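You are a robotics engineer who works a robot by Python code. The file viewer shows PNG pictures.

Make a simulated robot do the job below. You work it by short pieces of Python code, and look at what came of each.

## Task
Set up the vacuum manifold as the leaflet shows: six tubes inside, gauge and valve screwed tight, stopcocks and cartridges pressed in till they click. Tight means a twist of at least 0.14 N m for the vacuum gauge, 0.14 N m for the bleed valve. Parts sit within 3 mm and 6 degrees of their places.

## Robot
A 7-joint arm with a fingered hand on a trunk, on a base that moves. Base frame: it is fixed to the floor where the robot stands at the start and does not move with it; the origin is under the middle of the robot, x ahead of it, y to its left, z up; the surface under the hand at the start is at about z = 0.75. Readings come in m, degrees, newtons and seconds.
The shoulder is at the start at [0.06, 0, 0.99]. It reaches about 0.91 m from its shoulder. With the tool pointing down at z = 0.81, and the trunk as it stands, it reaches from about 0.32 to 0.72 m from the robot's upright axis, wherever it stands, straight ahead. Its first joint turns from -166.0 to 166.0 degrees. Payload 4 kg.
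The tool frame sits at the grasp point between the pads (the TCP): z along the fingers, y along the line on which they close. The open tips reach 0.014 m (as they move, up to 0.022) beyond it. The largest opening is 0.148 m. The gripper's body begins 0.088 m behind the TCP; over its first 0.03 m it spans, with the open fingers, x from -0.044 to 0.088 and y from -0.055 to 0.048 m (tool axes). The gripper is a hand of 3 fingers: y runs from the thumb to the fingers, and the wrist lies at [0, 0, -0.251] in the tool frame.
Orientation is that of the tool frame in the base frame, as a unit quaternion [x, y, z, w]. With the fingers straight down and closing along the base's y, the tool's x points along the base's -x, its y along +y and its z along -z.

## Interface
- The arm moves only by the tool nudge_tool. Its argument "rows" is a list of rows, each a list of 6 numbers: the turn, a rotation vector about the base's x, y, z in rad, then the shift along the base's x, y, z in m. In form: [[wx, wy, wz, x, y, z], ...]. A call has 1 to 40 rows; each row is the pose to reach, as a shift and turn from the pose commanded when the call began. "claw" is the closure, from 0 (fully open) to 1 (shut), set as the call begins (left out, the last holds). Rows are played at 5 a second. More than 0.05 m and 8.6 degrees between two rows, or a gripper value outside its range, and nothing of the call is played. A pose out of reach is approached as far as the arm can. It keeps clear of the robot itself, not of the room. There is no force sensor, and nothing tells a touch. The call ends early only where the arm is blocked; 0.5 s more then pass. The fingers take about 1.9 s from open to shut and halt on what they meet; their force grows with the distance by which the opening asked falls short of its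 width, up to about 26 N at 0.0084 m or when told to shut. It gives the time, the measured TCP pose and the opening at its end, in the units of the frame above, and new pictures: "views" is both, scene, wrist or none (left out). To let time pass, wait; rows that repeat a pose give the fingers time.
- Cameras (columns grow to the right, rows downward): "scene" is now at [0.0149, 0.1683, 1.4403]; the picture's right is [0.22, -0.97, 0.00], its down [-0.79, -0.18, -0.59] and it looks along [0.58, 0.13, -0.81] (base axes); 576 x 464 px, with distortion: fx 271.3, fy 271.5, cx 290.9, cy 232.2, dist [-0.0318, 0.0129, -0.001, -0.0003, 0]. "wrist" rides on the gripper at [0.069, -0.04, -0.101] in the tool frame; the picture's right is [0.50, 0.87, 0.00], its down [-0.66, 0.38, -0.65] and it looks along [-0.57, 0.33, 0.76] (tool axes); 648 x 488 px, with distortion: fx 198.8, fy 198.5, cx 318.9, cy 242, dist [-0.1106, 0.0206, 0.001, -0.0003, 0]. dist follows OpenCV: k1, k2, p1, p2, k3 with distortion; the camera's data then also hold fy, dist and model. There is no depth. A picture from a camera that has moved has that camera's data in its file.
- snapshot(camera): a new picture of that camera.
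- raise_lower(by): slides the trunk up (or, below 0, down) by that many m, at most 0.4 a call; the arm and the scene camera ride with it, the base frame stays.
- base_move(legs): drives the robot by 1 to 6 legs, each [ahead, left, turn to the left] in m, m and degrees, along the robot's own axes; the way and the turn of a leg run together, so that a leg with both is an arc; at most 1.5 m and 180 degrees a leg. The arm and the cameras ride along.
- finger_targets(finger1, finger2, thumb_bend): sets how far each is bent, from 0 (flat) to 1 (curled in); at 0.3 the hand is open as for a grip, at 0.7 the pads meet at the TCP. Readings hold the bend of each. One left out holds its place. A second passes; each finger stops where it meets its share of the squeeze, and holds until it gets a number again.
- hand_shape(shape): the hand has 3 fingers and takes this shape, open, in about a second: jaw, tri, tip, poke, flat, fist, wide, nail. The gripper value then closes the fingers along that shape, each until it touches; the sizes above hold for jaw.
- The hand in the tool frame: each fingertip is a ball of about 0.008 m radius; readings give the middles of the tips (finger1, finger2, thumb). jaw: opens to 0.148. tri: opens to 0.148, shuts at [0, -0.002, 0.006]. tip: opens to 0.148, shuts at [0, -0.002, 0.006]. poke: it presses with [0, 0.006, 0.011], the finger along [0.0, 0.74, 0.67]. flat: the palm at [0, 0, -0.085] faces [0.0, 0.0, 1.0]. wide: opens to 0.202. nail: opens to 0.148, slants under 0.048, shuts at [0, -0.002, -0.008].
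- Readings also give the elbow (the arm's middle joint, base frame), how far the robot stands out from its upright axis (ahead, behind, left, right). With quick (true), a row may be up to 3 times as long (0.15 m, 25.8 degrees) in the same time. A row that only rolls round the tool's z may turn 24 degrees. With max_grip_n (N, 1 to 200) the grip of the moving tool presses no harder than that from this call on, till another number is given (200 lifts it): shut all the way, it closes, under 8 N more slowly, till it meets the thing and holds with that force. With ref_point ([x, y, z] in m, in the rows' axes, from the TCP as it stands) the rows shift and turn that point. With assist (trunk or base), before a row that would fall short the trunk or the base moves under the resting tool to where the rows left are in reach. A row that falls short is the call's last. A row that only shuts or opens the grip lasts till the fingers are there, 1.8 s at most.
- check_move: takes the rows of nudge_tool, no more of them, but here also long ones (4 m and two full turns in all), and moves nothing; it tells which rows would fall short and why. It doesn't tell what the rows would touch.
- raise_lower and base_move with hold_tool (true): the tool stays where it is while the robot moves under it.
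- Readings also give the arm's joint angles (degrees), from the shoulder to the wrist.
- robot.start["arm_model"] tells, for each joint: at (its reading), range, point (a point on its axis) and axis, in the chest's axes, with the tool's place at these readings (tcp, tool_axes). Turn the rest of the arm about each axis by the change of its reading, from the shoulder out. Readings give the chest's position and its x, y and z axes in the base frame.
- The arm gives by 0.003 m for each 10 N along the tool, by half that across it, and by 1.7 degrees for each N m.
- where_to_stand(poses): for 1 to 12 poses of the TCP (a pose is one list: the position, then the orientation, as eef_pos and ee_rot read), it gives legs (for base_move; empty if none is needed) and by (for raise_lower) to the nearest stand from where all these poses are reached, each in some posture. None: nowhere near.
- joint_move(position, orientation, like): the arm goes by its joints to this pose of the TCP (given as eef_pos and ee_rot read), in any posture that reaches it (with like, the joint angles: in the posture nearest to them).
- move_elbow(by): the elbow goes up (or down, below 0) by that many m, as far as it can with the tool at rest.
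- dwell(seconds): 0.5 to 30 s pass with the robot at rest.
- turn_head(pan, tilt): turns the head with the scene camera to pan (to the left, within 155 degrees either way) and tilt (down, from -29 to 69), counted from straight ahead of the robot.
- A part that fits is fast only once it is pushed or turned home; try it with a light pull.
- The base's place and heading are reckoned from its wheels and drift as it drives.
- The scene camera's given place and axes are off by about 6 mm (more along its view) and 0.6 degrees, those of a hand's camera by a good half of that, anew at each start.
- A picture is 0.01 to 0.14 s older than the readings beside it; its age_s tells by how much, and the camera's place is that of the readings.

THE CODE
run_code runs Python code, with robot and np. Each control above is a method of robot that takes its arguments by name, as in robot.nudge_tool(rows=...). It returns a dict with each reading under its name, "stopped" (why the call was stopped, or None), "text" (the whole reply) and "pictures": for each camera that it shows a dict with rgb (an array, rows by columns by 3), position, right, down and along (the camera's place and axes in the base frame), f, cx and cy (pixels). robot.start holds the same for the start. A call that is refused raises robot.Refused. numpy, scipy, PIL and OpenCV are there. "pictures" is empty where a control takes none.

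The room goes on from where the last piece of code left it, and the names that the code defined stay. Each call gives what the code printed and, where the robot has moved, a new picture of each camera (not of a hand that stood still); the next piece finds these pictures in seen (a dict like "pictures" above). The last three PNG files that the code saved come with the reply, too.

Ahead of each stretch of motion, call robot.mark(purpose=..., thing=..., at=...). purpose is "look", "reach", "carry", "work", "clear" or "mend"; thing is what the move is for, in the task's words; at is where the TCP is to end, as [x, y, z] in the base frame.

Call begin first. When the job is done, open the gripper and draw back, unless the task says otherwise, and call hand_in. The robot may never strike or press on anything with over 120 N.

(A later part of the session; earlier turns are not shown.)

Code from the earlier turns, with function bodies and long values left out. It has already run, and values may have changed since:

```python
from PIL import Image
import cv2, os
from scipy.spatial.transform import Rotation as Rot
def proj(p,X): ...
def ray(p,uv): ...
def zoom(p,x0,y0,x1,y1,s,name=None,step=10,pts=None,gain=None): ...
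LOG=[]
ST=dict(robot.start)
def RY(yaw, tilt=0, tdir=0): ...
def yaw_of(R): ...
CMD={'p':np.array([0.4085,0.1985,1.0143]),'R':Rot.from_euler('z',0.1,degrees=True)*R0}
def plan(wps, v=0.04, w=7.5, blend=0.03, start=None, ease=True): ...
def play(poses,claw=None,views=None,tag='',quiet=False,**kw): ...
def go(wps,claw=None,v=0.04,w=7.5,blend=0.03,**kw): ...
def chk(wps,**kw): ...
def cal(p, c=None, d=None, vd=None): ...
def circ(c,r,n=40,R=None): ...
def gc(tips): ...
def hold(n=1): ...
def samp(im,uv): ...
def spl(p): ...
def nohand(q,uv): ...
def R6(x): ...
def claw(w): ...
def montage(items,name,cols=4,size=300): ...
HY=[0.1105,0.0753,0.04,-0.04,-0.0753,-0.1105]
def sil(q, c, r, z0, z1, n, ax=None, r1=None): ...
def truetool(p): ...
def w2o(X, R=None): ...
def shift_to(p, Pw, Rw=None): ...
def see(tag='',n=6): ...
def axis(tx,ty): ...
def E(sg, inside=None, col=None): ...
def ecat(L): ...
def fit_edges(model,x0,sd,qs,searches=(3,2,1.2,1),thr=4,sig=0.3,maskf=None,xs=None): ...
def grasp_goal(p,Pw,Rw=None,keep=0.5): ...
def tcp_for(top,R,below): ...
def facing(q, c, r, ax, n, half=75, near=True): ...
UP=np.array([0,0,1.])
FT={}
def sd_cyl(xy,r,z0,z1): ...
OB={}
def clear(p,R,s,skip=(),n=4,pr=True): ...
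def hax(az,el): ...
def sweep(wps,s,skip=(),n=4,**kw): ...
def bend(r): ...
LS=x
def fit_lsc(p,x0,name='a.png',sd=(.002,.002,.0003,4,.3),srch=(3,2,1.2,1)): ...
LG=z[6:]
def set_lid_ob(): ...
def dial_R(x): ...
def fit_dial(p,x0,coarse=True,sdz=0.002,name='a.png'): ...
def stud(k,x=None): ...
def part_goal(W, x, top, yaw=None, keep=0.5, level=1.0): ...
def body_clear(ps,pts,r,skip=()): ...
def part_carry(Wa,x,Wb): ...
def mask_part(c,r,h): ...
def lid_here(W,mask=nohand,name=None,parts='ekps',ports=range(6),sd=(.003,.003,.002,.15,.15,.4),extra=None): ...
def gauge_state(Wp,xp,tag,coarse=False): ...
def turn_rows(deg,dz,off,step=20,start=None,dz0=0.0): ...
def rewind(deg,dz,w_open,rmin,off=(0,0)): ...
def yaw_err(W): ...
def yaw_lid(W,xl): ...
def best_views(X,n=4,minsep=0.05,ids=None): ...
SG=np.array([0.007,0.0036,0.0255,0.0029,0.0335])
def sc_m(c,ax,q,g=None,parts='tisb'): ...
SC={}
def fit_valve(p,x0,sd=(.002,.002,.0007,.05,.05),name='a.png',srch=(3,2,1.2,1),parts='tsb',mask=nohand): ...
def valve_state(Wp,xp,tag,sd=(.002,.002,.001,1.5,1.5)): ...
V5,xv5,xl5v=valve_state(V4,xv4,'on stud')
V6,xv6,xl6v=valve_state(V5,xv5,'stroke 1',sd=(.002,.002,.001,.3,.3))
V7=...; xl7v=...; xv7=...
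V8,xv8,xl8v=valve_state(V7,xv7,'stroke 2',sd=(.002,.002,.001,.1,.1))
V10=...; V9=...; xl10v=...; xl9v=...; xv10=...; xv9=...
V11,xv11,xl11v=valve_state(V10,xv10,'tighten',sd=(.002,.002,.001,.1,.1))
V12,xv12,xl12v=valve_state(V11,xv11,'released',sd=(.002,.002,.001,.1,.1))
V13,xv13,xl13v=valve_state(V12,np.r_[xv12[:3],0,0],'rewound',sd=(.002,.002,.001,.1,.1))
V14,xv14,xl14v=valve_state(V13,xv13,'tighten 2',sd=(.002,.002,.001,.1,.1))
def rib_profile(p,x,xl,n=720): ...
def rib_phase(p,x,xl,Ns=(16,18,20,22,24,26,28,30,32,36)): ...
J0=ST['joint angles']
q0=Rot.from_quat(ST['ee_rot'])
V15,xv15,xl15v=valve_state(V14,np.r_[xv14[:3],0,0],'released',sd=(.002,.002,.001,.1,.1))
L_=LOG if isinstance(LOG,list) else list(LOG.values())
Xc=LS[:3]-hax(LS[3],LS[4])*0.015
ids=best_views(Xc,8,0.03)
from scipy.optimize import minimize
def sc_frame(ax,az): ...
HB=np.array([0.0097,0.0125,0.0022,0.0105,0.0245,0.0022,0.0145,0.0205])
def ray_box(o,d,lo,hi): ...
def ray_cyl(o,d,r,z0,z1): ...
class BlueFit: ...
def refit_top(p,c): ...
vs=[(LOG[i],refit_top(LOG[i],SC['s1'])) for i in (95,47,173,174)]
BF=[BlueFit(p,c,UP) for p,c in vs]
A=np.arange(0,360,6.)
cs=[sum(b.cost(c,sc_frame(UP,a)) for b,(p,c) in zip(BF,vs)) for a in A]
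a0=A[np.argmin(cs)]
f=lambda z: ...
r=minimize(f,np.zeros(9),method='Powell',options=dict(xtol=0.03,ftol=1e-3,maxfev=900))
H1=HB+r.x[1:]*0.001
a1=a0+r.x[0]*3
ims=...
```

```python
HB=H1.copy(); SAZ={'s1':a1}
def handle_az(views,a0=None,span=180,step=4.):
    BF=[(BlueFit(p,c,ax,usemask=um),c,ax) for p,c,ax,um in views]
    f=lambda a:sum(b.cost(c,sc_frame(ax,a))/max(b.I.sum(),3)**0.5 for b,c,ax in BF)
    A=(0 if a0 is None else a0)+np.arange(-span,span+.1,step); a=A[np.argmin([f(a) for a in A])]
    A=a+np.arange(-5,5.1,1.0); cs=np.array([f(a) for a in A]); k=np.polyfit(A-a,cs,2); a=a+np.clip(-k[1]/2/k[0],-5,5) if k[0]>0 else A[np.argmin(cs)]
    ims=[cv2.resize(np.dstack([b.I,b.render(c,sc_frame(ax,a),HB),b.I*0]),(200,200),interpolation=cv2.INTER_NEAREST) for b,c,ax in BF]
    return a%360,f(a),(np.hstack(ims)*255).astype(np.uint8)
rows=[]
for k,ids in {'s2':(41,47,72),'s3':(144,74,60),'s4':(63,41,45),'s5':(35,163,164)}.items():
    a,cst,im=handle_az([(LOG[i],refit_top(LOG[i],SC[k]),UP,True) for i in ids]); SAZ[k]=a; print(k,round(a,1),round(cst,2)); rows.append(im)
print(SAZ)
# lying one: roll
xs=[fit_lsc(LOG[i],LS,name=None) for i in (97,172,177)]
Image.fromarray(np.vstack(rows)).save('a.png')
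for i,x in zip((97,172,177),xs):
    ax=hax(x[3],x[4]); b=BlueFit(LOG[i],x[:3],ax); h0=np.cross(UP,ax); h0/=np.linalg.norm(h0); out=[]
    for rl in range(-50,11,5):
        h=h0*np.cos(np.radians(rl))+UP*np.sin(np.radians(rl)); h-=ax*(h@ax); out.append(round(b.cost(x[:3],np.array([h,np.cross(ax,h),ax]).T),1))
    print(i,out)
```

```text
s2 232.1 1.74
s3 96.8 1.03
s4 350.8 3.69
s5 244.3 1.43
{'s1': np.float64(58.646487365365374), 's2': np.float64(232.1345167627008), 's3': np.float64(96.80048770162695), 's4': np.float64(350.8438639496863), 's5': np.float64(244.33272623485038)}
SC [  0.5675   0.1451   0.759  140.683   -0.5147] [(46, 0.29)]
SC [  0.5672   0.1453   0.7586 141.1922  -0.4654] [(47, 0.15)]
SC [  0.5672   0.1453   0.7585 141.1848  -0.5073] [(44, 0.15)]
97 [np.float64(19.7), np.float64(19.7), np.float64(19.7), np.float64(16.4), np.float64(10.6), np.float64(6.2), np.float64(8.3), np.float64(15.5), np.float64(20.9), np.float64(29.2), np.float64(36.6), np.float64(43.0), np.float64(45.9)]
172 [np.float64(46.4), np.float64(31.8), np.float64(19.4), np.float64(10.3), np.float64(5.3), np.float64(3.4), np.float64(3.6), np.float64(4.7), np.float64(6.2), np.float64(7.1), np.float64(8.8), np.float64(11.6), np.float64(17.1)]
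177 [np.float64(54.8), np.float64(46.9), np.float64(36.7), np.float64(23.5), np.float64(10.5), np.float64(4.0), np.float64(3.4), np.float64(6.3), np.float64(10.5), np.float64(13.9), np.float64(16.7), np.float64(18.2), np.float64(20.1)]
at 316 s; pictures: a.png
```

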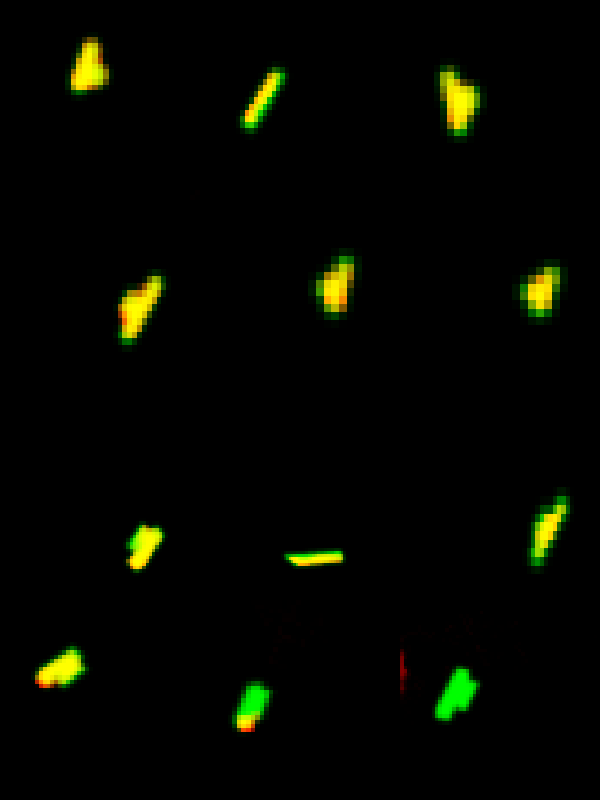

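```python
XL=np.r_[0.4245,0.2137,0.873,0,0,8.1]; LF=set_lid_ob()
OB['gauge']=sd_cyl(stud(1)[:2],0.0198,0.873,0.9052); OB['valve']=sd_cyl(stud(-1)[:2],0.0135,0.873,0.8965)
def port(i,x=None):
    x=XL if x is None else x; return x[:3]+R6(x).apply([0,HY[i-1],LG[6]])
for y in (-151,-156,-161,-166,-171):
    R=RY(y); print(y,clear(tcp_for(SC['s1'],R,0.008),R,0.021,skip=('s1',),pr=False)[:2])
def port_room(i,filled,below=0.008,rr=(0.0135,0.019),ds=range(-30,31,10)):
    for j in filled: OB['t%d'%j]=sd_cyl(port(j)[:2],0.007,0.88,port(j)[2]+0.0255)
    for d in ds:
        R=RY(XL[5]-30+d); P=tcp_for(port(i)+UP*0.0255,R,below); print('  port',i,filled,d,[clear(P,R,s,skip=('port%d'%i,),pr=False)[0] for s in rr])
    for j in filled: OB.pop('t%d'%j)
port_room(2,[1],ds=(0,10,20,30)); port_room(3,[1,2],ds=(-30,-20,-10,0)); port_room(3,[],ds=(-30,-20,-10)); port_room(2,[3],ds=(0,10,20)); port_room(4,[],ds=(0,10,20)); port_room(5,[4],ds=(-20,-10,0))
```

```text
-151 [(5.5, 'p1', 'f1tip'), (17.0, 'table', 'f1tip')]
-156 [(8.6, 'p1', 'f1tip'), (17.0, 'table', 'f1tip')]
-161 [(11.5, 'p1', 'f1tip'), (17.0, 'table', 'f1tip')]
-166 [(14.2, 'p1', 'f1tip'), (17.0, 'table', 'f1tip')]
-171 [(16.7, 'p1', 'f1tip'), (17.0, 'table', 'f1tip')]
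  port 2 [1] 0 [(-3.6, 'gauge', 'f2tip'), (-6.3, 'gauge', 'f2tip')]
  port 2 [1] 10 [(-1.0, 'gauge', 'f2tip'), (-3.1, 'gauge', 'f2tip')]
  port 2 [1] 20 [(2.2, 'gauge', 'f2tip'), (1.1, 'gauge', 'f2tip')]
  port 2 [1] 30 [(5.7, 'gauge', 'f2tip'), (5.5, 'gauge', 'f2tip')]
  port 3 [1, 2] -30 [(-4.3, 't2', 'f1tip'), (-7.0, 't2', 'f1tip')]
  port 3 [1, 2] -20 [(-3.5, 't2', 'f1tip'), (-6.0, 't2', 'f1tip')]
  port 3 [1, 2] -10 [(-1.0, 't2', 'f1tip'), (-3.1, 't2', 'f1tip')]
  port 3 [1, 2] 0 [(-3.6, 'gauge', 'f2tip'), (-6.2, 'gauge', 'f2tip')]
  port 3 [] -30 [(5.8, 'gauge', 'f2tip'), (5.6, 'gauge', 'f2tip')]
  port 3 [] -20 [(2.3, 'gauge', 'f2tip'), (1.2, 'gauge', 'f2tip')]
  port 3 [] -10 [(-0.9, 'gauge', 'f2tip'), (-3.0, 'gauge', 'f2tip')]
  port 2 [3] 0 [(-3.6, 'gauge', 'f2tip'), (-6.3, 'gauge', 'f2tip')]
  port 2 [3] 10 [(-1.0, 'gauge', 'f2tip'), (-3.1, 'gauge', 'f2tip')]
  port 2 [3] 20 [(0.4, 't3', 'thtip'), (-3.3, 't3', 'thtip')]
  port 4 [] 0 [(6.7, 'valve', 'f2tip'), (3.6, 'valve', 'f2tip')]
  port 4 [] 10 [(8.9, 'valve', 'f2tip'), (6.4, 'valve', 'f2tip')]
  port 4 [] 20 [(11.3, 'valve', 'f2tip'), (9.7, 'valve', 'f2tip')]
  port 5 [4] -20 [(-3.5, 't4', 'f1tip'), (-6.0, 't4', 'f1tip')]
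  port 5 [4] -10 [(-1.0, 't4', 'f1tip'), (-3.1, 't4', 'f1tip')]
  port 5 [4] 0 [(2.6, 't4', 'f1tip'), (1.6, 't4', 'f1tip')]
at 316 s; pictures: none, as the robot has not moved
```

```python
def fit_sc(p,X,name='a.png',sdz=0.0005,az=None,srch=(4,2.5,1.2,1)):
    q=cal(p); g=np.r_[SG[0],0.004,SG[2:]]
    x,s,st=fit_edges(lambda x,q:sc_m(x,UP,q,g,'ti'),X[:3],[.003,.003,sdz],[q],searches=srch,thr=6)
    x,s,st=fit_edges(lambda x,q:sc_m(x,UP,q,g,'tisb'),X[:3],[.003,.003,sdz],[q],searches=(1.2,1),thr=4,xs=x)
    tp,tR=truetool(p); print('sc',x.round(4),st,'in tool',(tR.inv().apply(x-tp)*1000).round(1),'err',((w2o(tp)-p['cmd'][0])*1000).round(1))
    uv=proj(q,x-[0,0,0.012])[0]
    if name: zoom(p,uv[0]-45,uv[1]-40,uv[0]+45,uv[1]+40,8,name,20,pts=proj(q,sc_m(x,UP,q,g)[0]))
    return x
Rw=RY(-157); Pv,R1=w2o(tcp_for(SC['s1'],Rw,0.008),Rw)
wps=[(CMD['p']+UP*0.04,CMD['R']),(np.array([0.60,0.10,0.92]),RY(-178)),(Pv+UP*0.085,R1),(Pv+UP*0.035,R1)]
sweep(wps,0.028,skip=('valve',)); sweep(wps+[(Pv,R1)],0.021,skip=('valve','s1')); print(chk(wps+[(Pv,R1)]))
robot.mark(purpose='reach',thing='stopcock',at=Pv.tolist())
go(wps)
A1=see('over s1'); xs1=fit_sc(A1,SC['s1']); a,cst,im=handle_az([(A1,xs1,UP,True)],SAZ['s1'],30); print(a,cst)
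```

```text
[(6.6, 'port4', 'f2tip', 0.0), (9.9, 'p1', 'f1tip', 0.98), (11.5, 'lid', 'f2tip', 0.0), (12.1, 'port5', 'f2tip', 0.0)]
[(9.2, 'p1', 'f1tip', 0.91), (11.2, 'port4', 'f2tip', 0.0), (11.6, 'lid', 'f2tip', 0.0), (14.7, 'port5', 'f2tip', 0.0)]
every row is in reach
fingertips at the last pose, as now bent (base frame): [[0.692, 0.071, 0.777], [0.647, 0.052, 0.777], [0.652, 0.1, 0.777]]
t 319.1 cmd [0.6632 0.0736 0.8173] err mm [ 1.  -0.1  0.9] deg [-0.02  0.11  0.18] w 0.0407 J [-11.1, 61.9, -41.1, 53.4, 36.8, 75.4, 44.9] chest z 0.9878
view 178 pts 5 med 0.27 [-0.7  0.9  0.2] [-0.    0.05 -0.08]
sc [0.6668 0.0753 0.7851] [(44, 0.24)] in tool [ 2.4  1.9 34.3] err [-1.2 -0.   2.1]
60.250975503489606 8.961032488938027
at 319 s; pictures: scene, wrist, a.png
```

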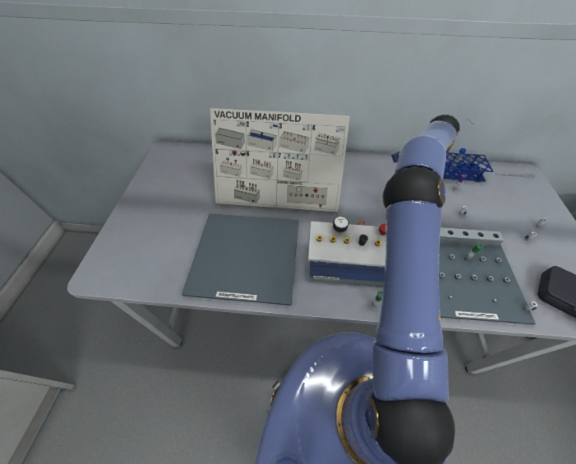

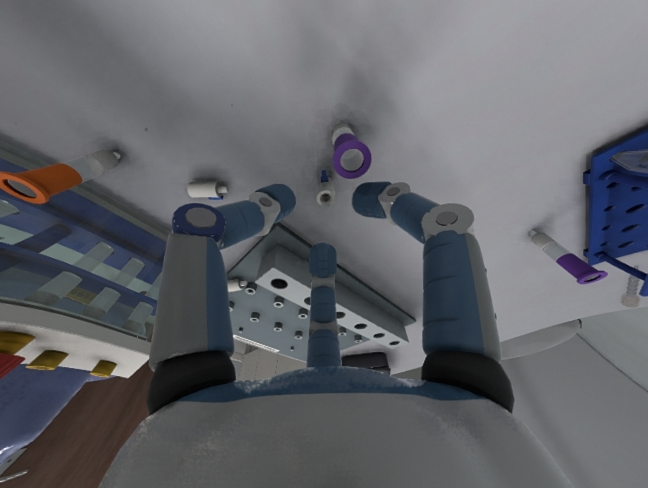

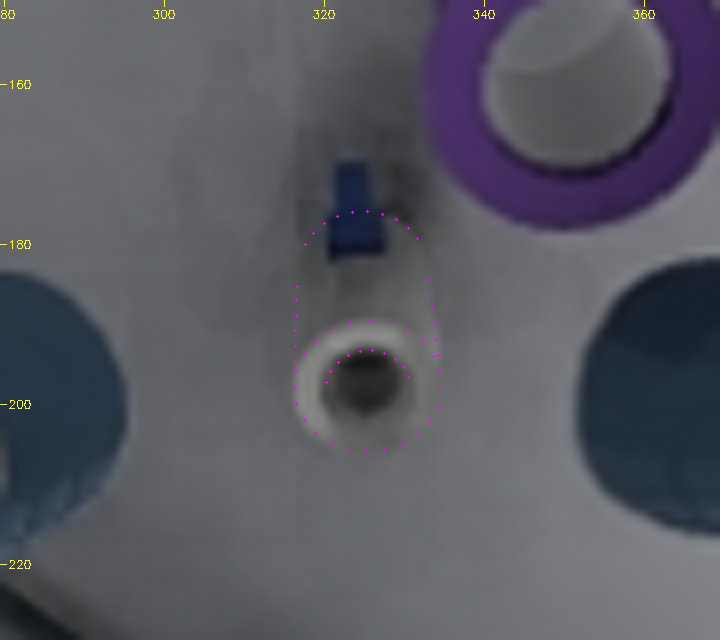

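```python
tR=truetool(A1)[1]; pc,R=grasp_goal(A1,tcp_for(xs1,tR,0.008),None,keep=0.6)
robot.mark(purpose='reach',thing='stopcock',at=pc.tolist())
go([(pc+UP*0.018,R),(pc,R)],v=0.012,blend=0.005,claw=claw(0.028),max_grip_n=200)
A2=see('at s1',6); xs2=fit_sc(A2,xs1); print(ST['fingertips'])
```

```text
t 320.4 cmd [0.6656 0.0727 0.7811] err mm [ 1.2 -1.9 -0.1] deg [-0.11 -0.02  0.18] w 0.0273 J [-10.6, 64.9, -39.8, 53.8, 37.4, 71.9, 44.6] chest z 0.9878
view 179 pts 4 med 0.62 [-0.8  0.5 -0.3] [ 0.01  0.03 -0.08]
sc [0.6675 0.0753 0.7855] [(51, 0.25)] in tool [ 0.5 -0.4 -3.2] err [-0.4 -0.5  1.2]
[[0.0196, 0.0095, 0.0061], [-0.0162, 0.0098, 0.0059], [0.0004, -0.0203, 0.0055]]
at 321 s; pictures: scene, wrist, a.png
```

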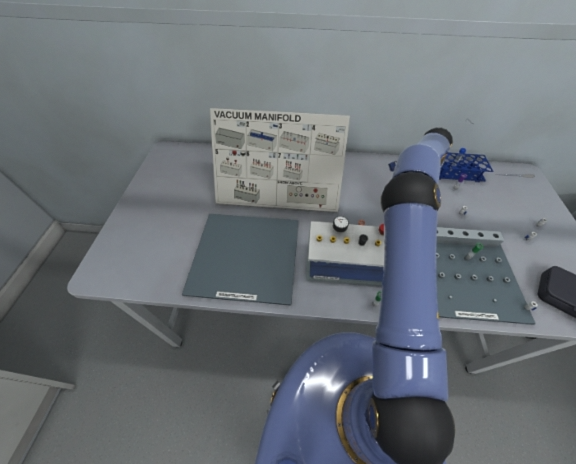

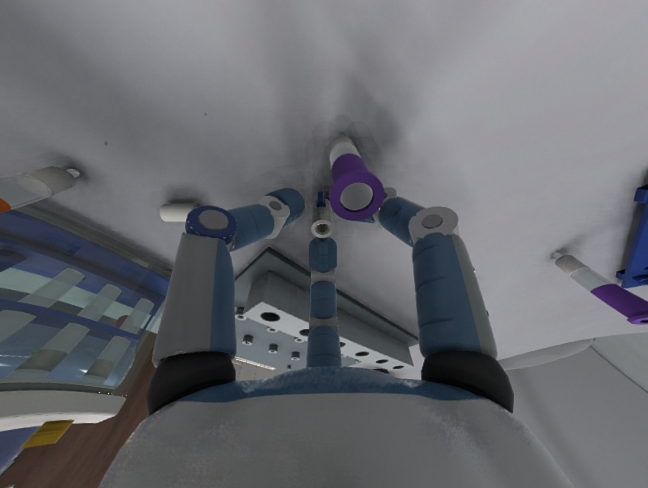

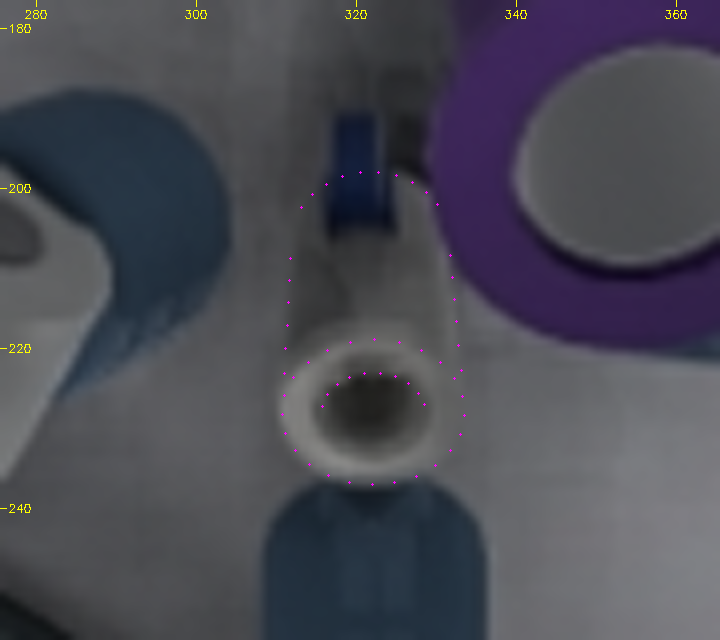

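```python
r=play(hold(1),claw=claw(0.0075),max_grip_n=200); print(r['fingertips'],gc(r['fingertips']),r['width'])
def fit_held_sc(p,x0,name='b.png',extra=None,sdt=4.0,sdz=0.0008,sda=6.0):
    # x = top centre, tilt x, tilt y, handle azimuth
    q=cal(p); g=np.r_[SG[0],0.004,SG[2:]]; x0=np.array(x0,float); ax0=axis(x0[3],x0[4])
    c,s,st=fit_edges(lambda x,q:sc_m(x,ax0,q,g,'ti'),x0[:3],[.002,.002,sdz],[q],searches=(3,2,1.2,1),thr=6)
    bf=BlueFit(p,c,ax0,ss=3,usemask=False); sp=spl(p); nb=max(bf.I.sum(),3)**0.5
    def edge_score(y):
        ax=axis(y[0],y[1]); X,X2=ecat([E(facing(q,c-ax*SG[2],SG[0],ax,14,85))]+[E(s) for s in sil(q,c,SG[0],-SG[2]+0.001,-0.016,4,ax)])[:2]
        uv=proj(q,X); t=proj(q,X2)-uv; t/=np.linalg.norm(t,axis=1,keepdims=True); n=np.c_[t[:,1],-t[:,0]]
        return np.sqrt(np.minimum(np.abs((samp(sp,uv+0.7*n)-samp(sp,uv-0.7*n)).mean(1)),60)).mean()
    def f(y): return bf.cost(c,sc_frame(axis(y[0],y[1]),y[2]))/nb*2-edge_score(y)*1.0+0.15*(((y[0]-x0[3])/sdt)**2+((y[1]-x0[4])/sdt)**2+((y[2]-x0[5])/sda)**2)
    G=[np.r_[x0[3]+a,x0[4]+b,x0[5]] for a in np.arange(-6,6.1,2) for b in np.arange(-6,6.1,2)]; y=min(G,key=f)
    r=minimize(f,y,method='Nelder-Mead',options=dict(initial_simplex=y+np.array([[0,0,0],[1.5,0,0],[0,1.5,0],[0,0,4.]]),xatol=0.1,fatol=1e-3,maxfev=200)); x=np.r_[c,r.x]
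    ax=axis(x[3],x[4]); tip=c-ax*SG[4]; tp,tR=truetool(p); F=sc_frame(ax,x[5])
    print('held sc',c.round(4),x[3:].round(1),st,'blue %.2f'%(bf.cost(c,F)/nb),'top in tool',(tR.inv().apply(c-tp)*1000).round(1),'tip in tool',(tR.inv().apply(tip-tp)*1000).round(1),'rel az %.1f'%((x[5]-yaw_of(tR)-210+180)%360-180),'err',((w2o(tp)-p['cmd'][0])*1000).round(1))
    if name:
        bar=np.array([c+F@[u,v,-w_] for u in HB[:2] for v in(-HB[2],HB[2]) for w_ in HB[3:5]]); pts=np.r_[sc_m(c,ax,q,g)[0],bar,[tip]]
        if extra is not None: pts=np.r_[pts,extra]
        uv=proj(q,c-ax*0.018)[0]; zoom(p,uv[0]-45,uv[1]-42,uv[0]+45,uv[1]+42,8,name,20,pts=proj(q,pts))
    return x
A3=see('gripped',6); h3=fit_held_sc(A3,np.r_[xs2+UP*0.001,0,0,60.])
```

```text
t 322.0 cmd [0.6656 0.0727 0.7811] err mm [ 1.1 -1.8  0.2] deg [-0.11 -0.02  0.06] w 0.0116 J [-10.6, 64.9, -39.8, 53.8, 37.5, 71.8, 44.6] chest z 0.9878
[[0.0106, 0.0063, 0.005], [-0.0112, 0.0062, 0.0045], [0.0006, -0.0107, 0.0049]] (array([-0.0002771 ,  0.00125712]), np.float64(0.011989241726636358)) 0.0116
view 180 pts 3 med 1.43 [-0.5  0.2 -0.2] [ 0.01  0.03 -0.05]
held sc [0.6698 0.0744 0.7877] [ 4.2 -0.9 59.7] [(31, 0.31)] blue 19.21 top in tool [ 2.2  0.9 -5.2] tip in tool [ 0.3 -0.5 28.2] rel az 6.7 err [-0.2 -1.   1.4]
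at 322 s; pictures: scene, wrist, b.png
```

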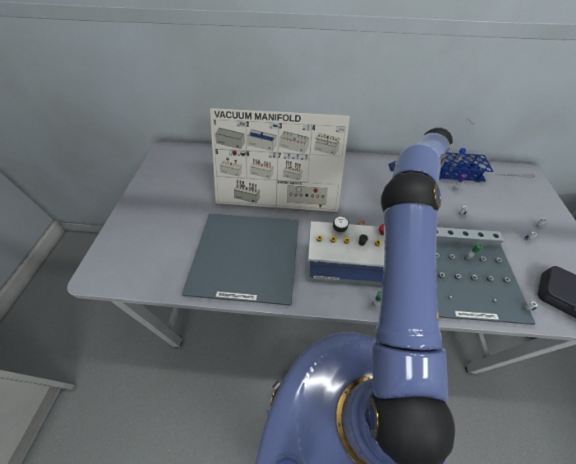

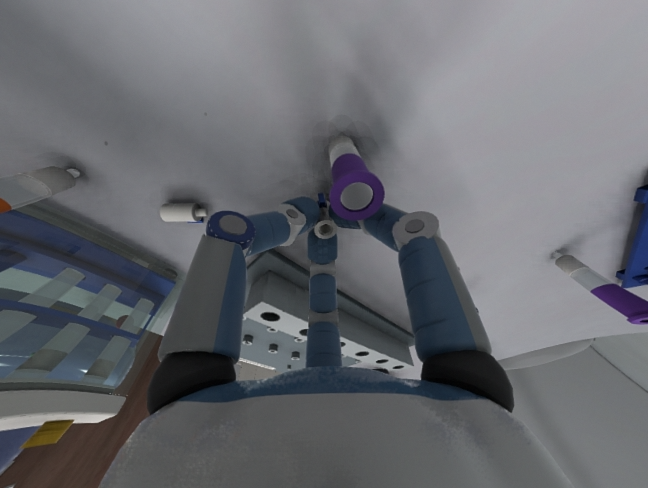

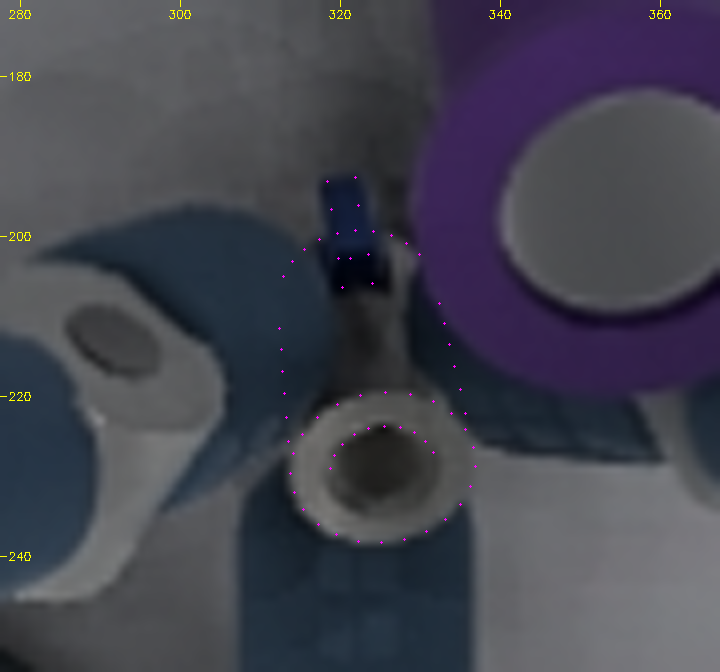

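```python
def sc_goal(W,x,mouth,gap,az,keep=1.0,level=1.0):
    # command that puts the held stopcock's tip gap above the mouth, upright, handle toward az
    tR=truetool(W)[1]; yaw=yaw_of(tR)+((az-x[5]+180)%360-180)
    return part_goal(W,x,np.array(mouth)+UP*(SG[4]+gap),yaw,keep,level)
pc,R=sc_goal(A3,h3,port(1),0.008,XL[5]+180); print(pc,yaw_of(R))
p0=CMD['p'].copy()
wps=[(p0+UP*0.085,CMD['R']),(np.array([0.58,0.14,0.95]),RY(-120)),(pc+[0.03,-0.03,0.04],RY(-50)),(pc+UP*0.025,R),(pc,R,0.012)]
sweep(wps,0.013,skip=('s1',)); print(body_clear(plan(wps),np.array([[0,0,0.022]]),0.012,skip=('s1','table'))); print(chk(wps))
robot.mark(purpose='carry',thing='stopcock',at=pc.tolist())
go(wps); OB.pop('s1')
A4=see('over port 1',6)
q=cal(A4); x=part_carry(A3,h3,A4); uv=proj(q,x[:3]-UP*0.018)[0]; zoom(A4,uv[0]-45,uv[1]-42,uv[0]+45,uv[1]+42,9,'c.png',20)
xl=lid_here(A4,mask_part(x[:3],0.012,0.03),'a.png'); h4=fit_held_sc(A4,x,extra=circ(port(1,xl),0.0036,12))
print('tip off mouth',((h4[:3]-axis(h4[3],h4[4])*SG[4]-port(1,xl))*1000).round(1))
```

```text
[0.40892018 0.32038316 0.91752189] -28.82104042539369
[(9.2, 'p1', 'f1tip', 0.0), (20.5, 'port1', 'thtip', 0.99), (21.8, 'table', 'f1tip', 0.0), (25.4, 'port2', 'thtip', 0.99)]
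[(19, 'p1'), (19, 'p1'), (21, 'p1'), (45, 'p1'), (67, 'p1'), (91, 'p1'), (97, 'lid'), (89, 'lid'), (79, 'valve'), (67, 'valve'), (57, 'valve'), (53, 'valve'), (52, 'lid'), (37, 'gauge'), (22, 'gauge'), (17, 'gauge'), (17, 'gauge'), (16, 'gauge'), (19, 'gauge'), (26, 'gauge'), (19, 'port1'), (8, 'port1'), (1, 'port1')]
every row is in reach
fingertips at the last pose, as now bent (base frame): [[0.402, 0.331, 0.915], [0.421, 0.321, 0.913], [0.403, 0.311, 0.913]]
t 327.1 cmd [0.4089 0.3204 0.9175] err mm [0.1 1.2 1.1] deg [ 0.18 -0.12 -0.11] w 0.011 J [-43.4, 13.4, -21.9, 109.6, 11.1, 58.5, -45.1] chest z 0.9881
view 181 pts 13 med 0.09 [-1.3 -0.7  0.4] [-0.01  0.04 -0.09]
lid [ 0.5 -0.2  0.7] [ 0.31 -0.01  0.07] [(95, 0.24)]
held sc [0.4066 0.3263 0.9225] [ -0.7   0.8 189.3] [(29, 0.37)] blue 0.67 top in tool [ 4.4  1.  -4. ] tip in tool [ 1.8 -0.8 29.4] rel az 8.2 err [-0.6  1.1  0.7]
tip off mouth [-2.3  3.   5.1]
at 327 s; pictures: scene, wrist, c.png, a.png, b.png
```

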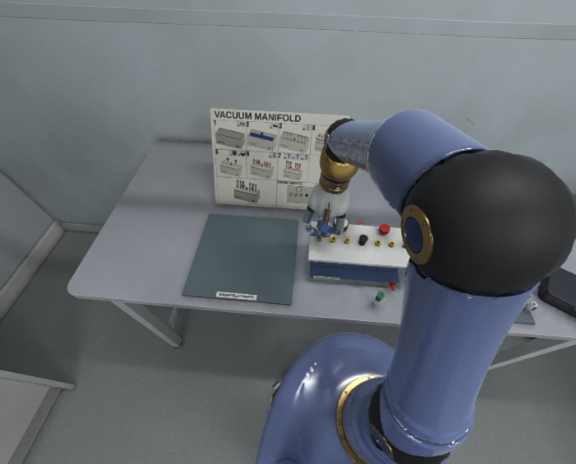

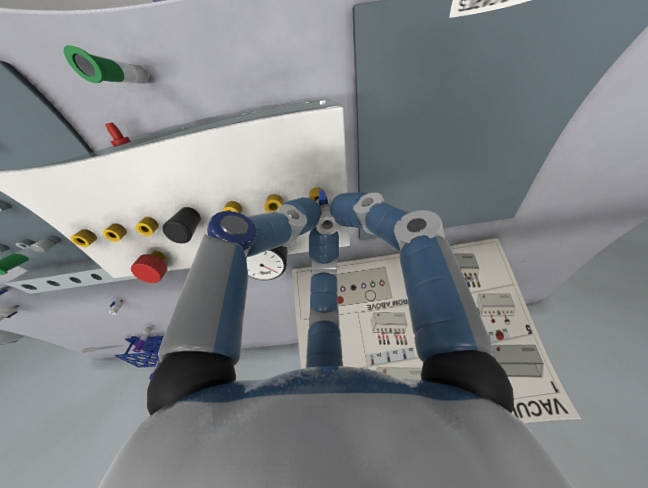

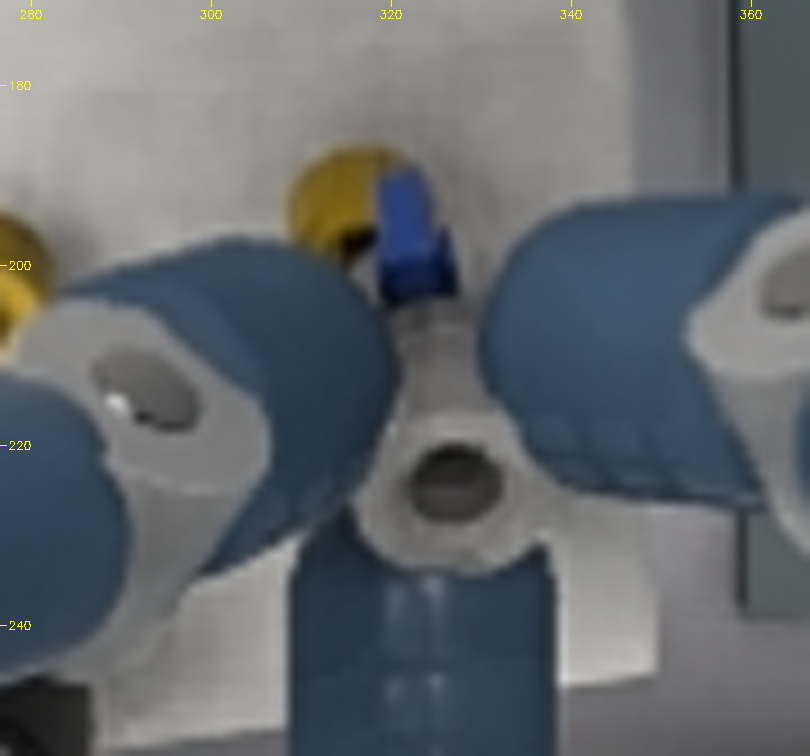

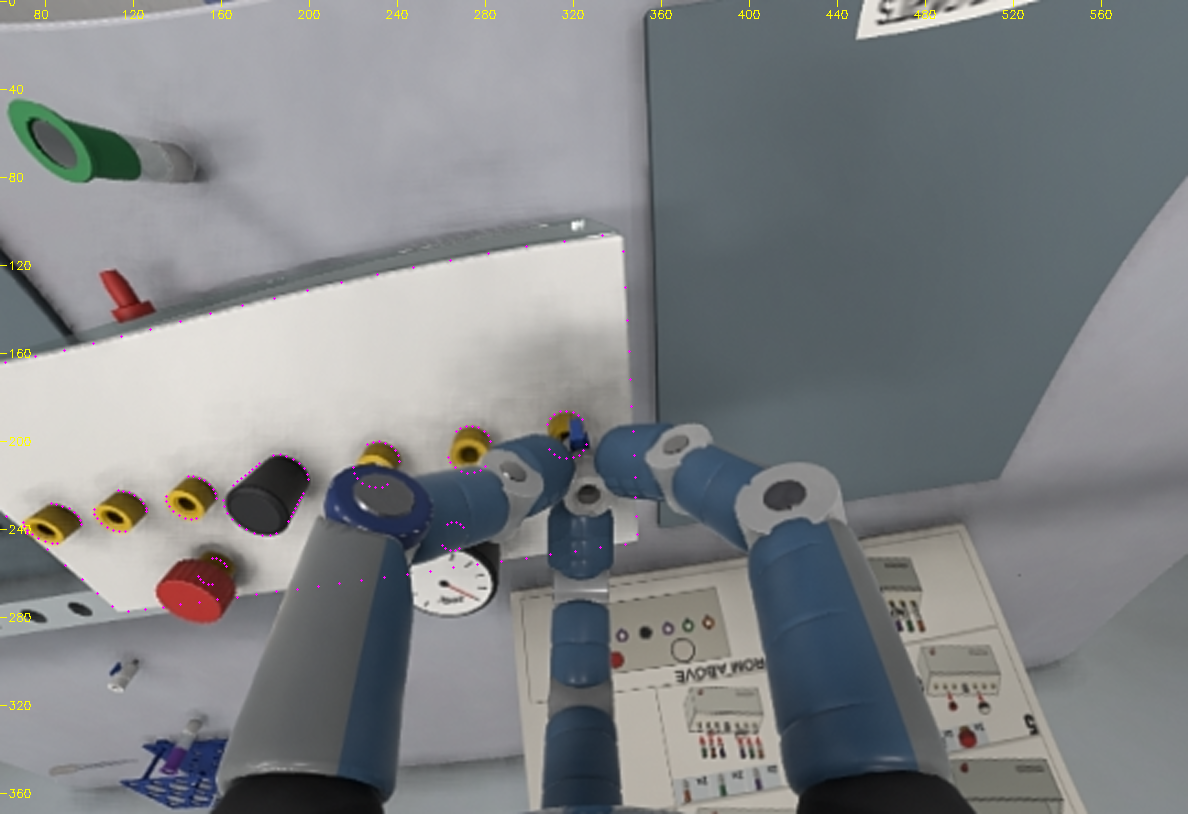

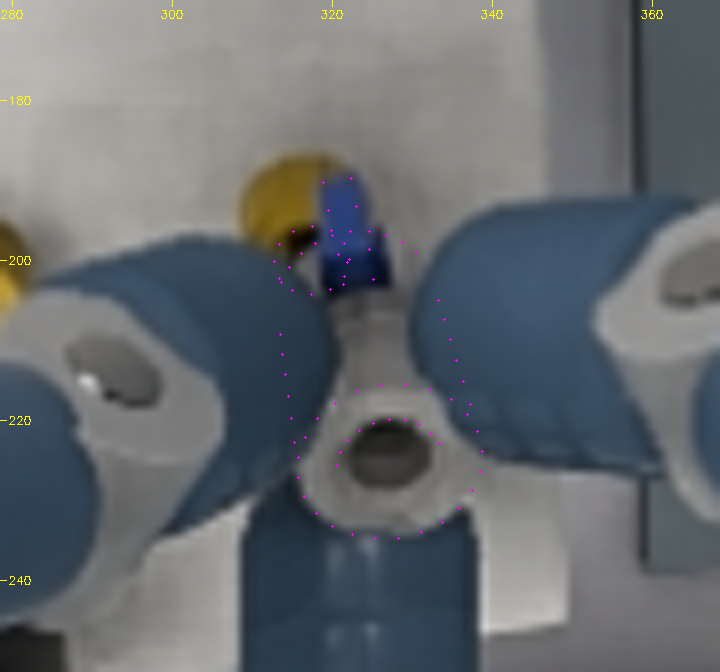

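```python
print(ST['fingertips'],ST['width'],ST['bend'])
def sc_state(Wp,xp,i,tag='',**kw):
    W=see(tag,6); x=part_carry(Wp,xp,W); xl=lid_here(W,mask_part(x[:3],0.012,0.03),None); x=fit_held_sc(W,x,extra=np.r_[circ(port(i,xl),0.0036,12),circ(port(i,xl),0.007,24)],**kw)
    print('tip off mouth',((x[:3]-axis(x[3],x[4])*SG[4]-port(i,xl))*1000).round(1),'top',((x[:3]-port(i,xl))*1000).round(1),'handle off %.1f'%((x[5]-xl[5])%360-180),ST['fingertips'],ST['width']); return W,x,xl
pc,R=sc_goal(A4,h4,port(1,xl),0.002,xl[5]+180,keep=0.8,level=0.7); print((pc-CMD['p'])*1000)
robot.mark(purpose='carry',thing='stopcock',at=pc.tolist())
play([(pc+UP*0.0015,R),(pc,R)])
A5,h5,xl=sc_state(A4,h4,1,'at mouth')
```

```text
[[0.0113, 0.0067, 0.0059], [-0.0087, 0.0059, 0.005], [0.0001, -0.0101, 0.0047]] 0.011 [0.67, 0.69, 0.67]
[ 2.51663511 -3.24340134 -2.96062628]
t 328.0 cmd [0.4114 0.3171 0.9146] err mm [1.2 1.1 2.2] deg [ 0.24 -0.02  0.56] w 0.0114 J [-42.5, 14.1, -22.0, 109.1, 12.0, 58.9, -46.1] chest z 0.9881
view 182 pts 12 med 0.10 [-1.3  0.7 -0.2] [0.02 0.07 0.01]
lid [ 0.3 -0.3  0.4] [ 0.21  0.04 -0.05] [(97, 0.24)]
held sc [0.4116 0.323  0.9189] [  3.1  -3.4 189.8] [(28, 0.28)] blue 0.58 top in tool [ 2.4  1.6 -2.5] tip in tool [ 2.4  0.8 31. ] rel az 9.3 err [-0.1  1.4  1.6]
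tip off mouth [0.5 2.2 2. ] top [ 2.3  0.2 35.4] handle off 1.8 [[0.0103, 0.0074, 0.0051], [-0.0102, 0.0059, 0.0044], [0.0005, -0.011, 0.0047]] 0.0114
at 328 s; pictures: scene, wrist, b.png
```

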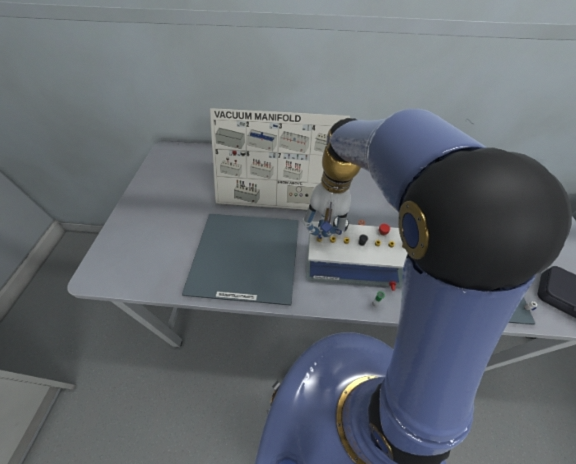

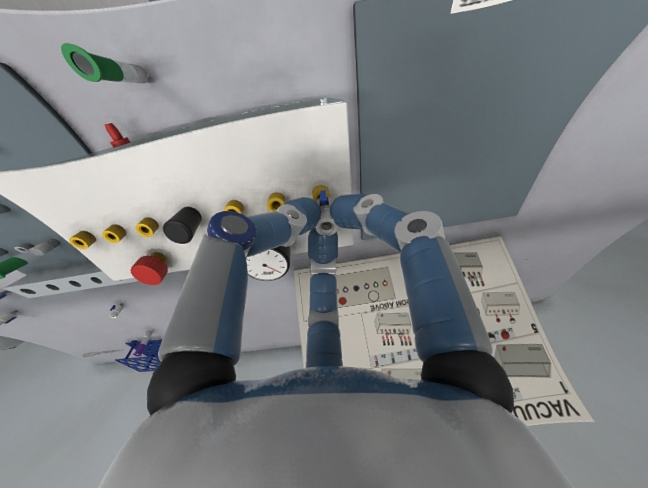

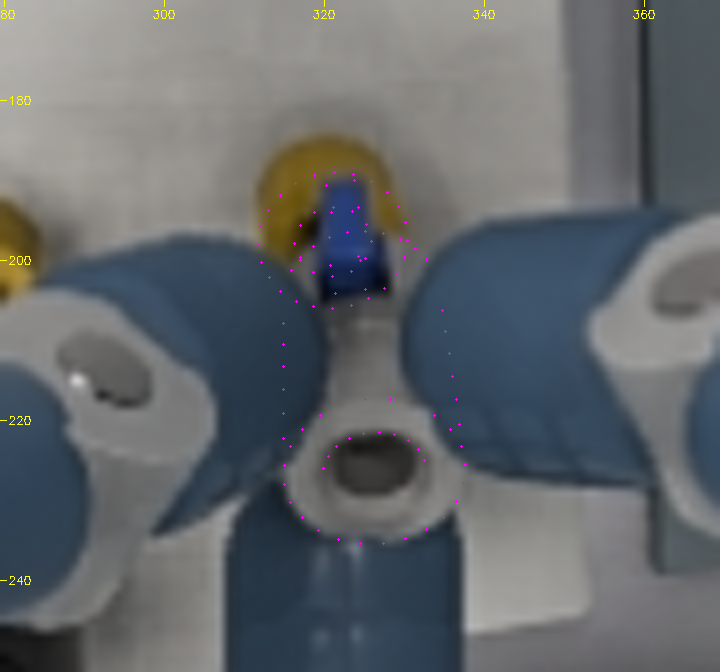

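```python
def tip_goal(W,x,tipw,level=0.6,keep=0.8,az=None,L=None):
    L=SG[4] if L is None else L; tp,tR=truetool(W); ax=axis(x[3],x[4]); dR=Rot.from_rotvec(Rot.align_vectors([UP],[ax])[0].as_rotvec()*level)
    if az is not None: dR=Rot.from_euler('z',(az-x[5]+180)%360-180,degrees=True)*dR
    pc,R=shift_to(W,np.array(tipw)+dR.apply(tp-(x[:3]-ax*L)),dR*tR); err=w2o(tp)-W['cmd'][0]-ERR0; return pc+err*(1-keep),R
ERR0=np.array([-0.0012,0.0005,0.0012])
pc,R=tip_goal(A5,h5,port(1,xl)+UP*0.001,level=0.6,keep=0.7); print((pc-CMD['p'])*1000)
robot.mark(purpose='carry',thing='stopcock',at=(pc-UP*0.005).tolist())
play([(pc,R),(pc-UP*0.0015,R),(pc-UP*0.005,R)])
A6,h6,xl=sc_state(A5,h5,1,'in port')
```

```text
[-1.1625391  -0.81598473 -0.64412016]
t 329.1 cmd [0.4103 0.3163 0.9089] err mm [0.  1.5 0.8] deg [ 0.44 -0.05 -0.03] w 0.0109 J [-44.2, 13.6, -22.1, 110.9, 9.5, 56.2, -42.9] chest z 0.9881
view 183 pts 13 med 0.11 [-0.5 -0.8 -0.7] [ 0.01  0.04 -0.06]
lid [ 0.2 -0.3  0.2] [ 0.19 -0.14  0.22] [(80, 0.22)]
held sc [0.4101 0.3228 0.9123] [  1.6  -0.6 188. ] [(31, 0.26)] blue 0.38 top in tool [ 2.2  1.7 -1.9] tip in tool [ 2.1  0.1 31.6] rel az 7.8 err [-0.6  1.9  1.4]
tip off mouth [ 0.5  0.4 -4.5] top [ 1.5  0.1 29. ] handle off -0.4 [[0.0103, 0.0074, 0.0051], [-0.0102, 0.0059, 0.0044], [0.0005, -0.011, 0.0047]] 0.0109
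at 329 s; pictures: scene, wrist, b.png
```

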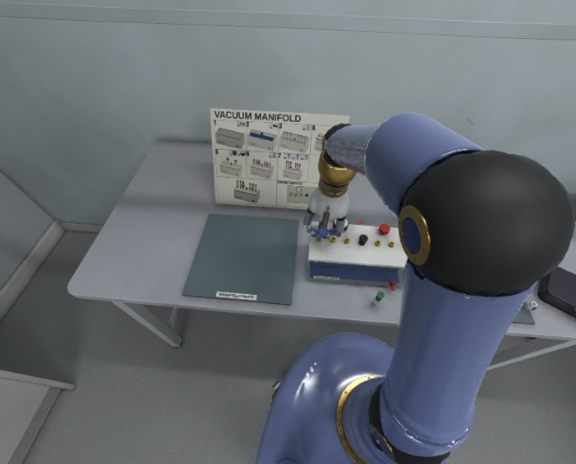

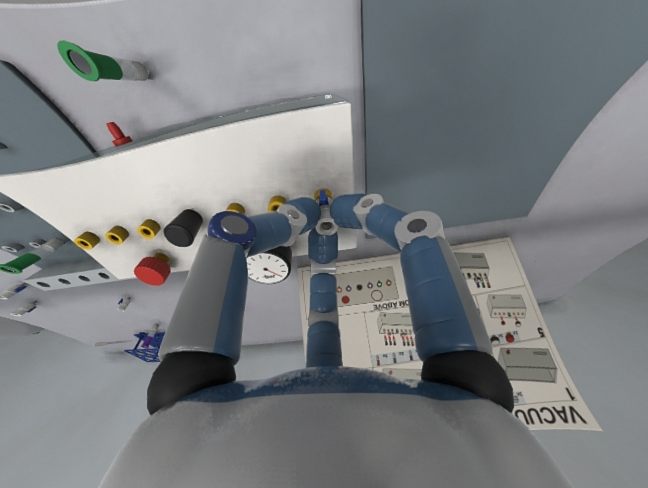

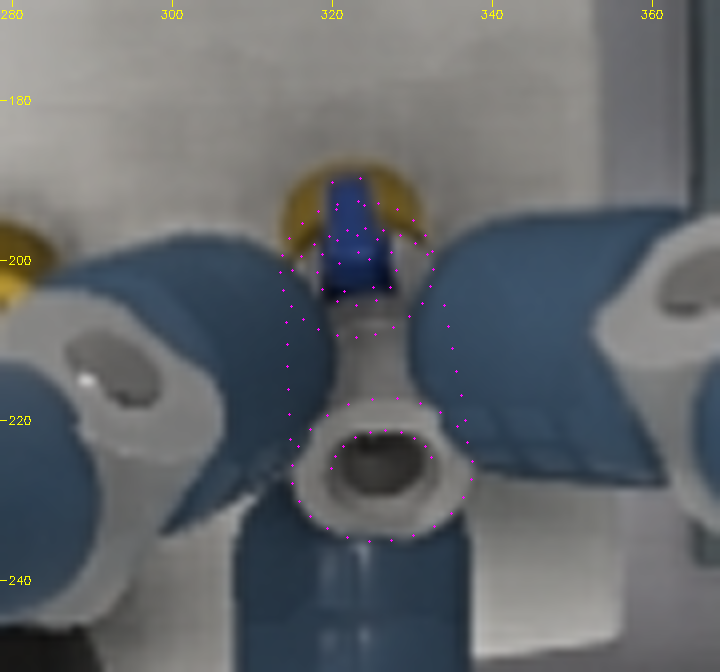

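```python
pc=CMD['p']+[-0.0005,0,-0.005]
robot.mark(purpose='work',thing='stopcock',at=pc.tolist())
play([((pc+CMD['p'])/2,CMD['R']),(pc,CMD['R'])])
A7,h7,xl=sc_state(A6,h6,1,'pressed')
```

```text
t 330.0 cmd [0.4098 0.3163 0.9039] err mm [-0.4  1.1  4.2] deg [ 0.52 -0.19  0.08] w 0.0115 J [-44.0, 13.8, -22.0, 111.4, 9.7, 55.4, -43.1] chest z 0.9882
view 184 pts 13 med 0.09 [-1.2  0.4  0.6] [ 0.03  0.04 -0.02]
lid [ 0.  -0.7  0.8] [ 0.24 -0.06  0.28] [(81, 0.18)]
held sc [0.409  0.3223 0.9105] [  0.3   1.1 187.4] [(32, 0.25)] blue 0.31 top in tool [ 2.7  1.5 -3.2] tip in tool [ 1.5 -0.6 30.2] rel az 7.2 err [-0.7  1.4  3.3]
tip off mouth [ 0.4 -0.6 -6.9] top [ 0.6  0.  26.6] handle off -0.9 [[0.0103, 0.0074, 0.0051], [-0.0102, 0.0059, 0.0044], [0.0005, -0.011, 0.0047]] 0.0115
at 330 s; pictures: scene, wrist, b.png
```

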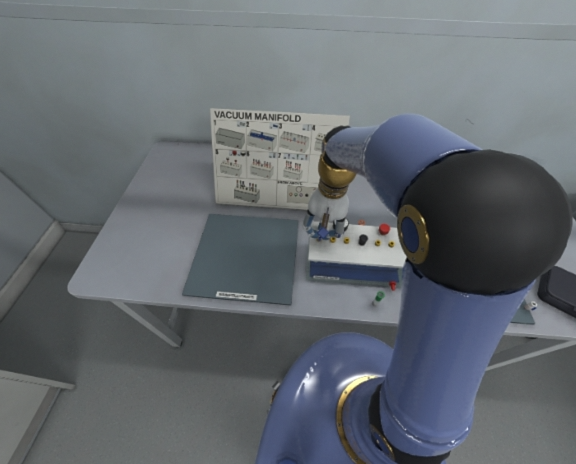

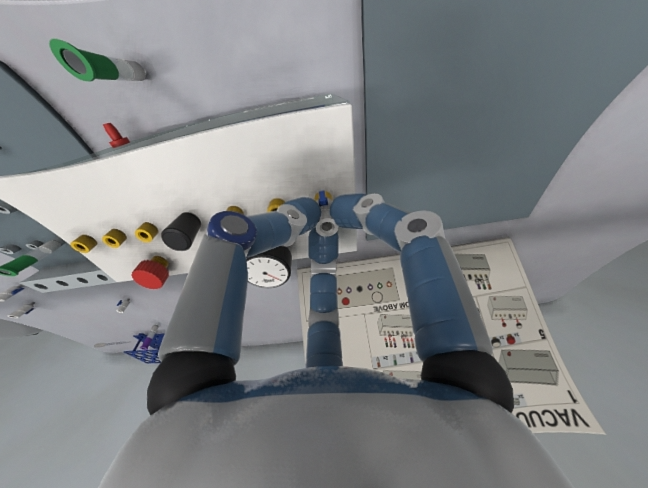

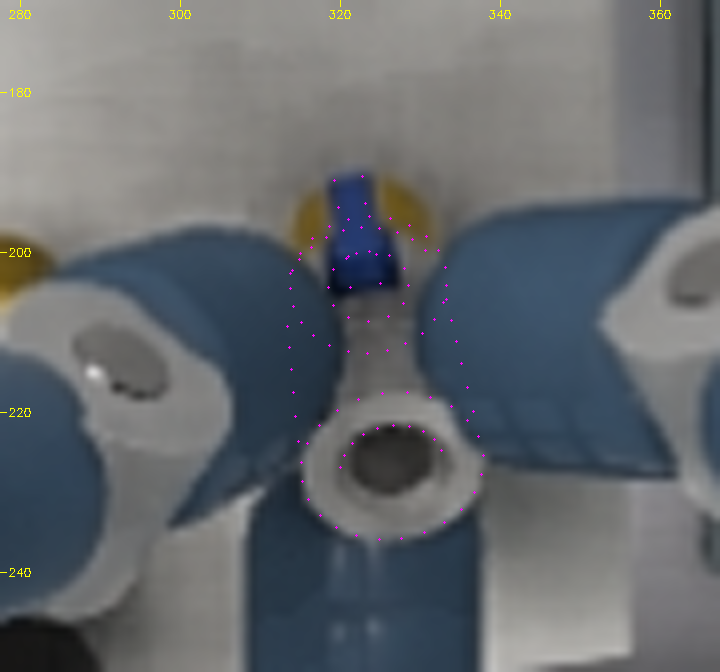

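```python
def sc_height(W,x,i,xl):
    # height of the top above the port's mouth if the part is on the port's axis
    q=cal(W); m=port(i,xl); ax=R6(xl).apply(UP); uv=proj(q,x[:3])[0]; H=np.arange(0.020,0.036,0.0001); d=np.linalg.norm(proj(q,m+np.outer(H,ax))-uv,axis=1)
    Hh=np.arange(0.022,0.033,0.00025); bf=BlueFit(W,x[:3],ax,usemask=False); c=[bf.cost(m+ax*h,sc_frame(ax,x[5])) for h in Hh]
    return round(H[d.argmin()]*1000,1),round(d.min(),2),round(Hh[int(np.argmin(c))]*1000,2)
print(sc_height(A7,h7,1,xl))
pc=CMD['p']+[0,0,-0.004]
play([((pc+CMD['p'])/2,CMD['R']),(pc,CMD['R'])])
A8,h8,xl=sc_state(A7,h7,1,'pressed 2'); print(sc_height(A8,h8,1,xl))
```

```text
(np.float64(27.4), np.float64(0.09), np.float64(27.75))
t 330.9 cmd [0.4098 0.3163 0.8999] err mm [0.4 0.1 6.2] deg [ 0.63 -0.22 -0.03] w 0.0125 J [-43.9, 13.8, -21.9, 111.6, 9.8, 55.0, -43.3] chest z 0.9887
view 185 pts 13 med 0.09 [-0.1 -0.1  0.2] [0.01 0.01 0.03]
lid [-0.  -0.5  0.7] [ 0.25 -0.01  0.27] [(83, 0.17)]
held sc [0.4091 0.3226 0.9103] [1.000e-01 1.000e+00 1.875e+02] [(33, 0.12)] blue 0.41 top in tool [ 2.8  1.9 -4.1] tip in tool [ 1.5 -0.2 29.3] rel az 7.4 err [-0.7  1.4  6.1]
tip off mouth [ 0.7 -0.5 -7. ] top [ 0.8  0.1 26.5] handle off -0.8 [[0.0118, 0.0073, 0.0046], [-0.0088, 0.0059, 0.0045], [-0.0001, -0.0106, 0.0038]] 0.0125
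(np.float64(27.5), np.float64(0.22), np.float64(27.5))
at 331 s; pictures: scene, wrist, b.png
```

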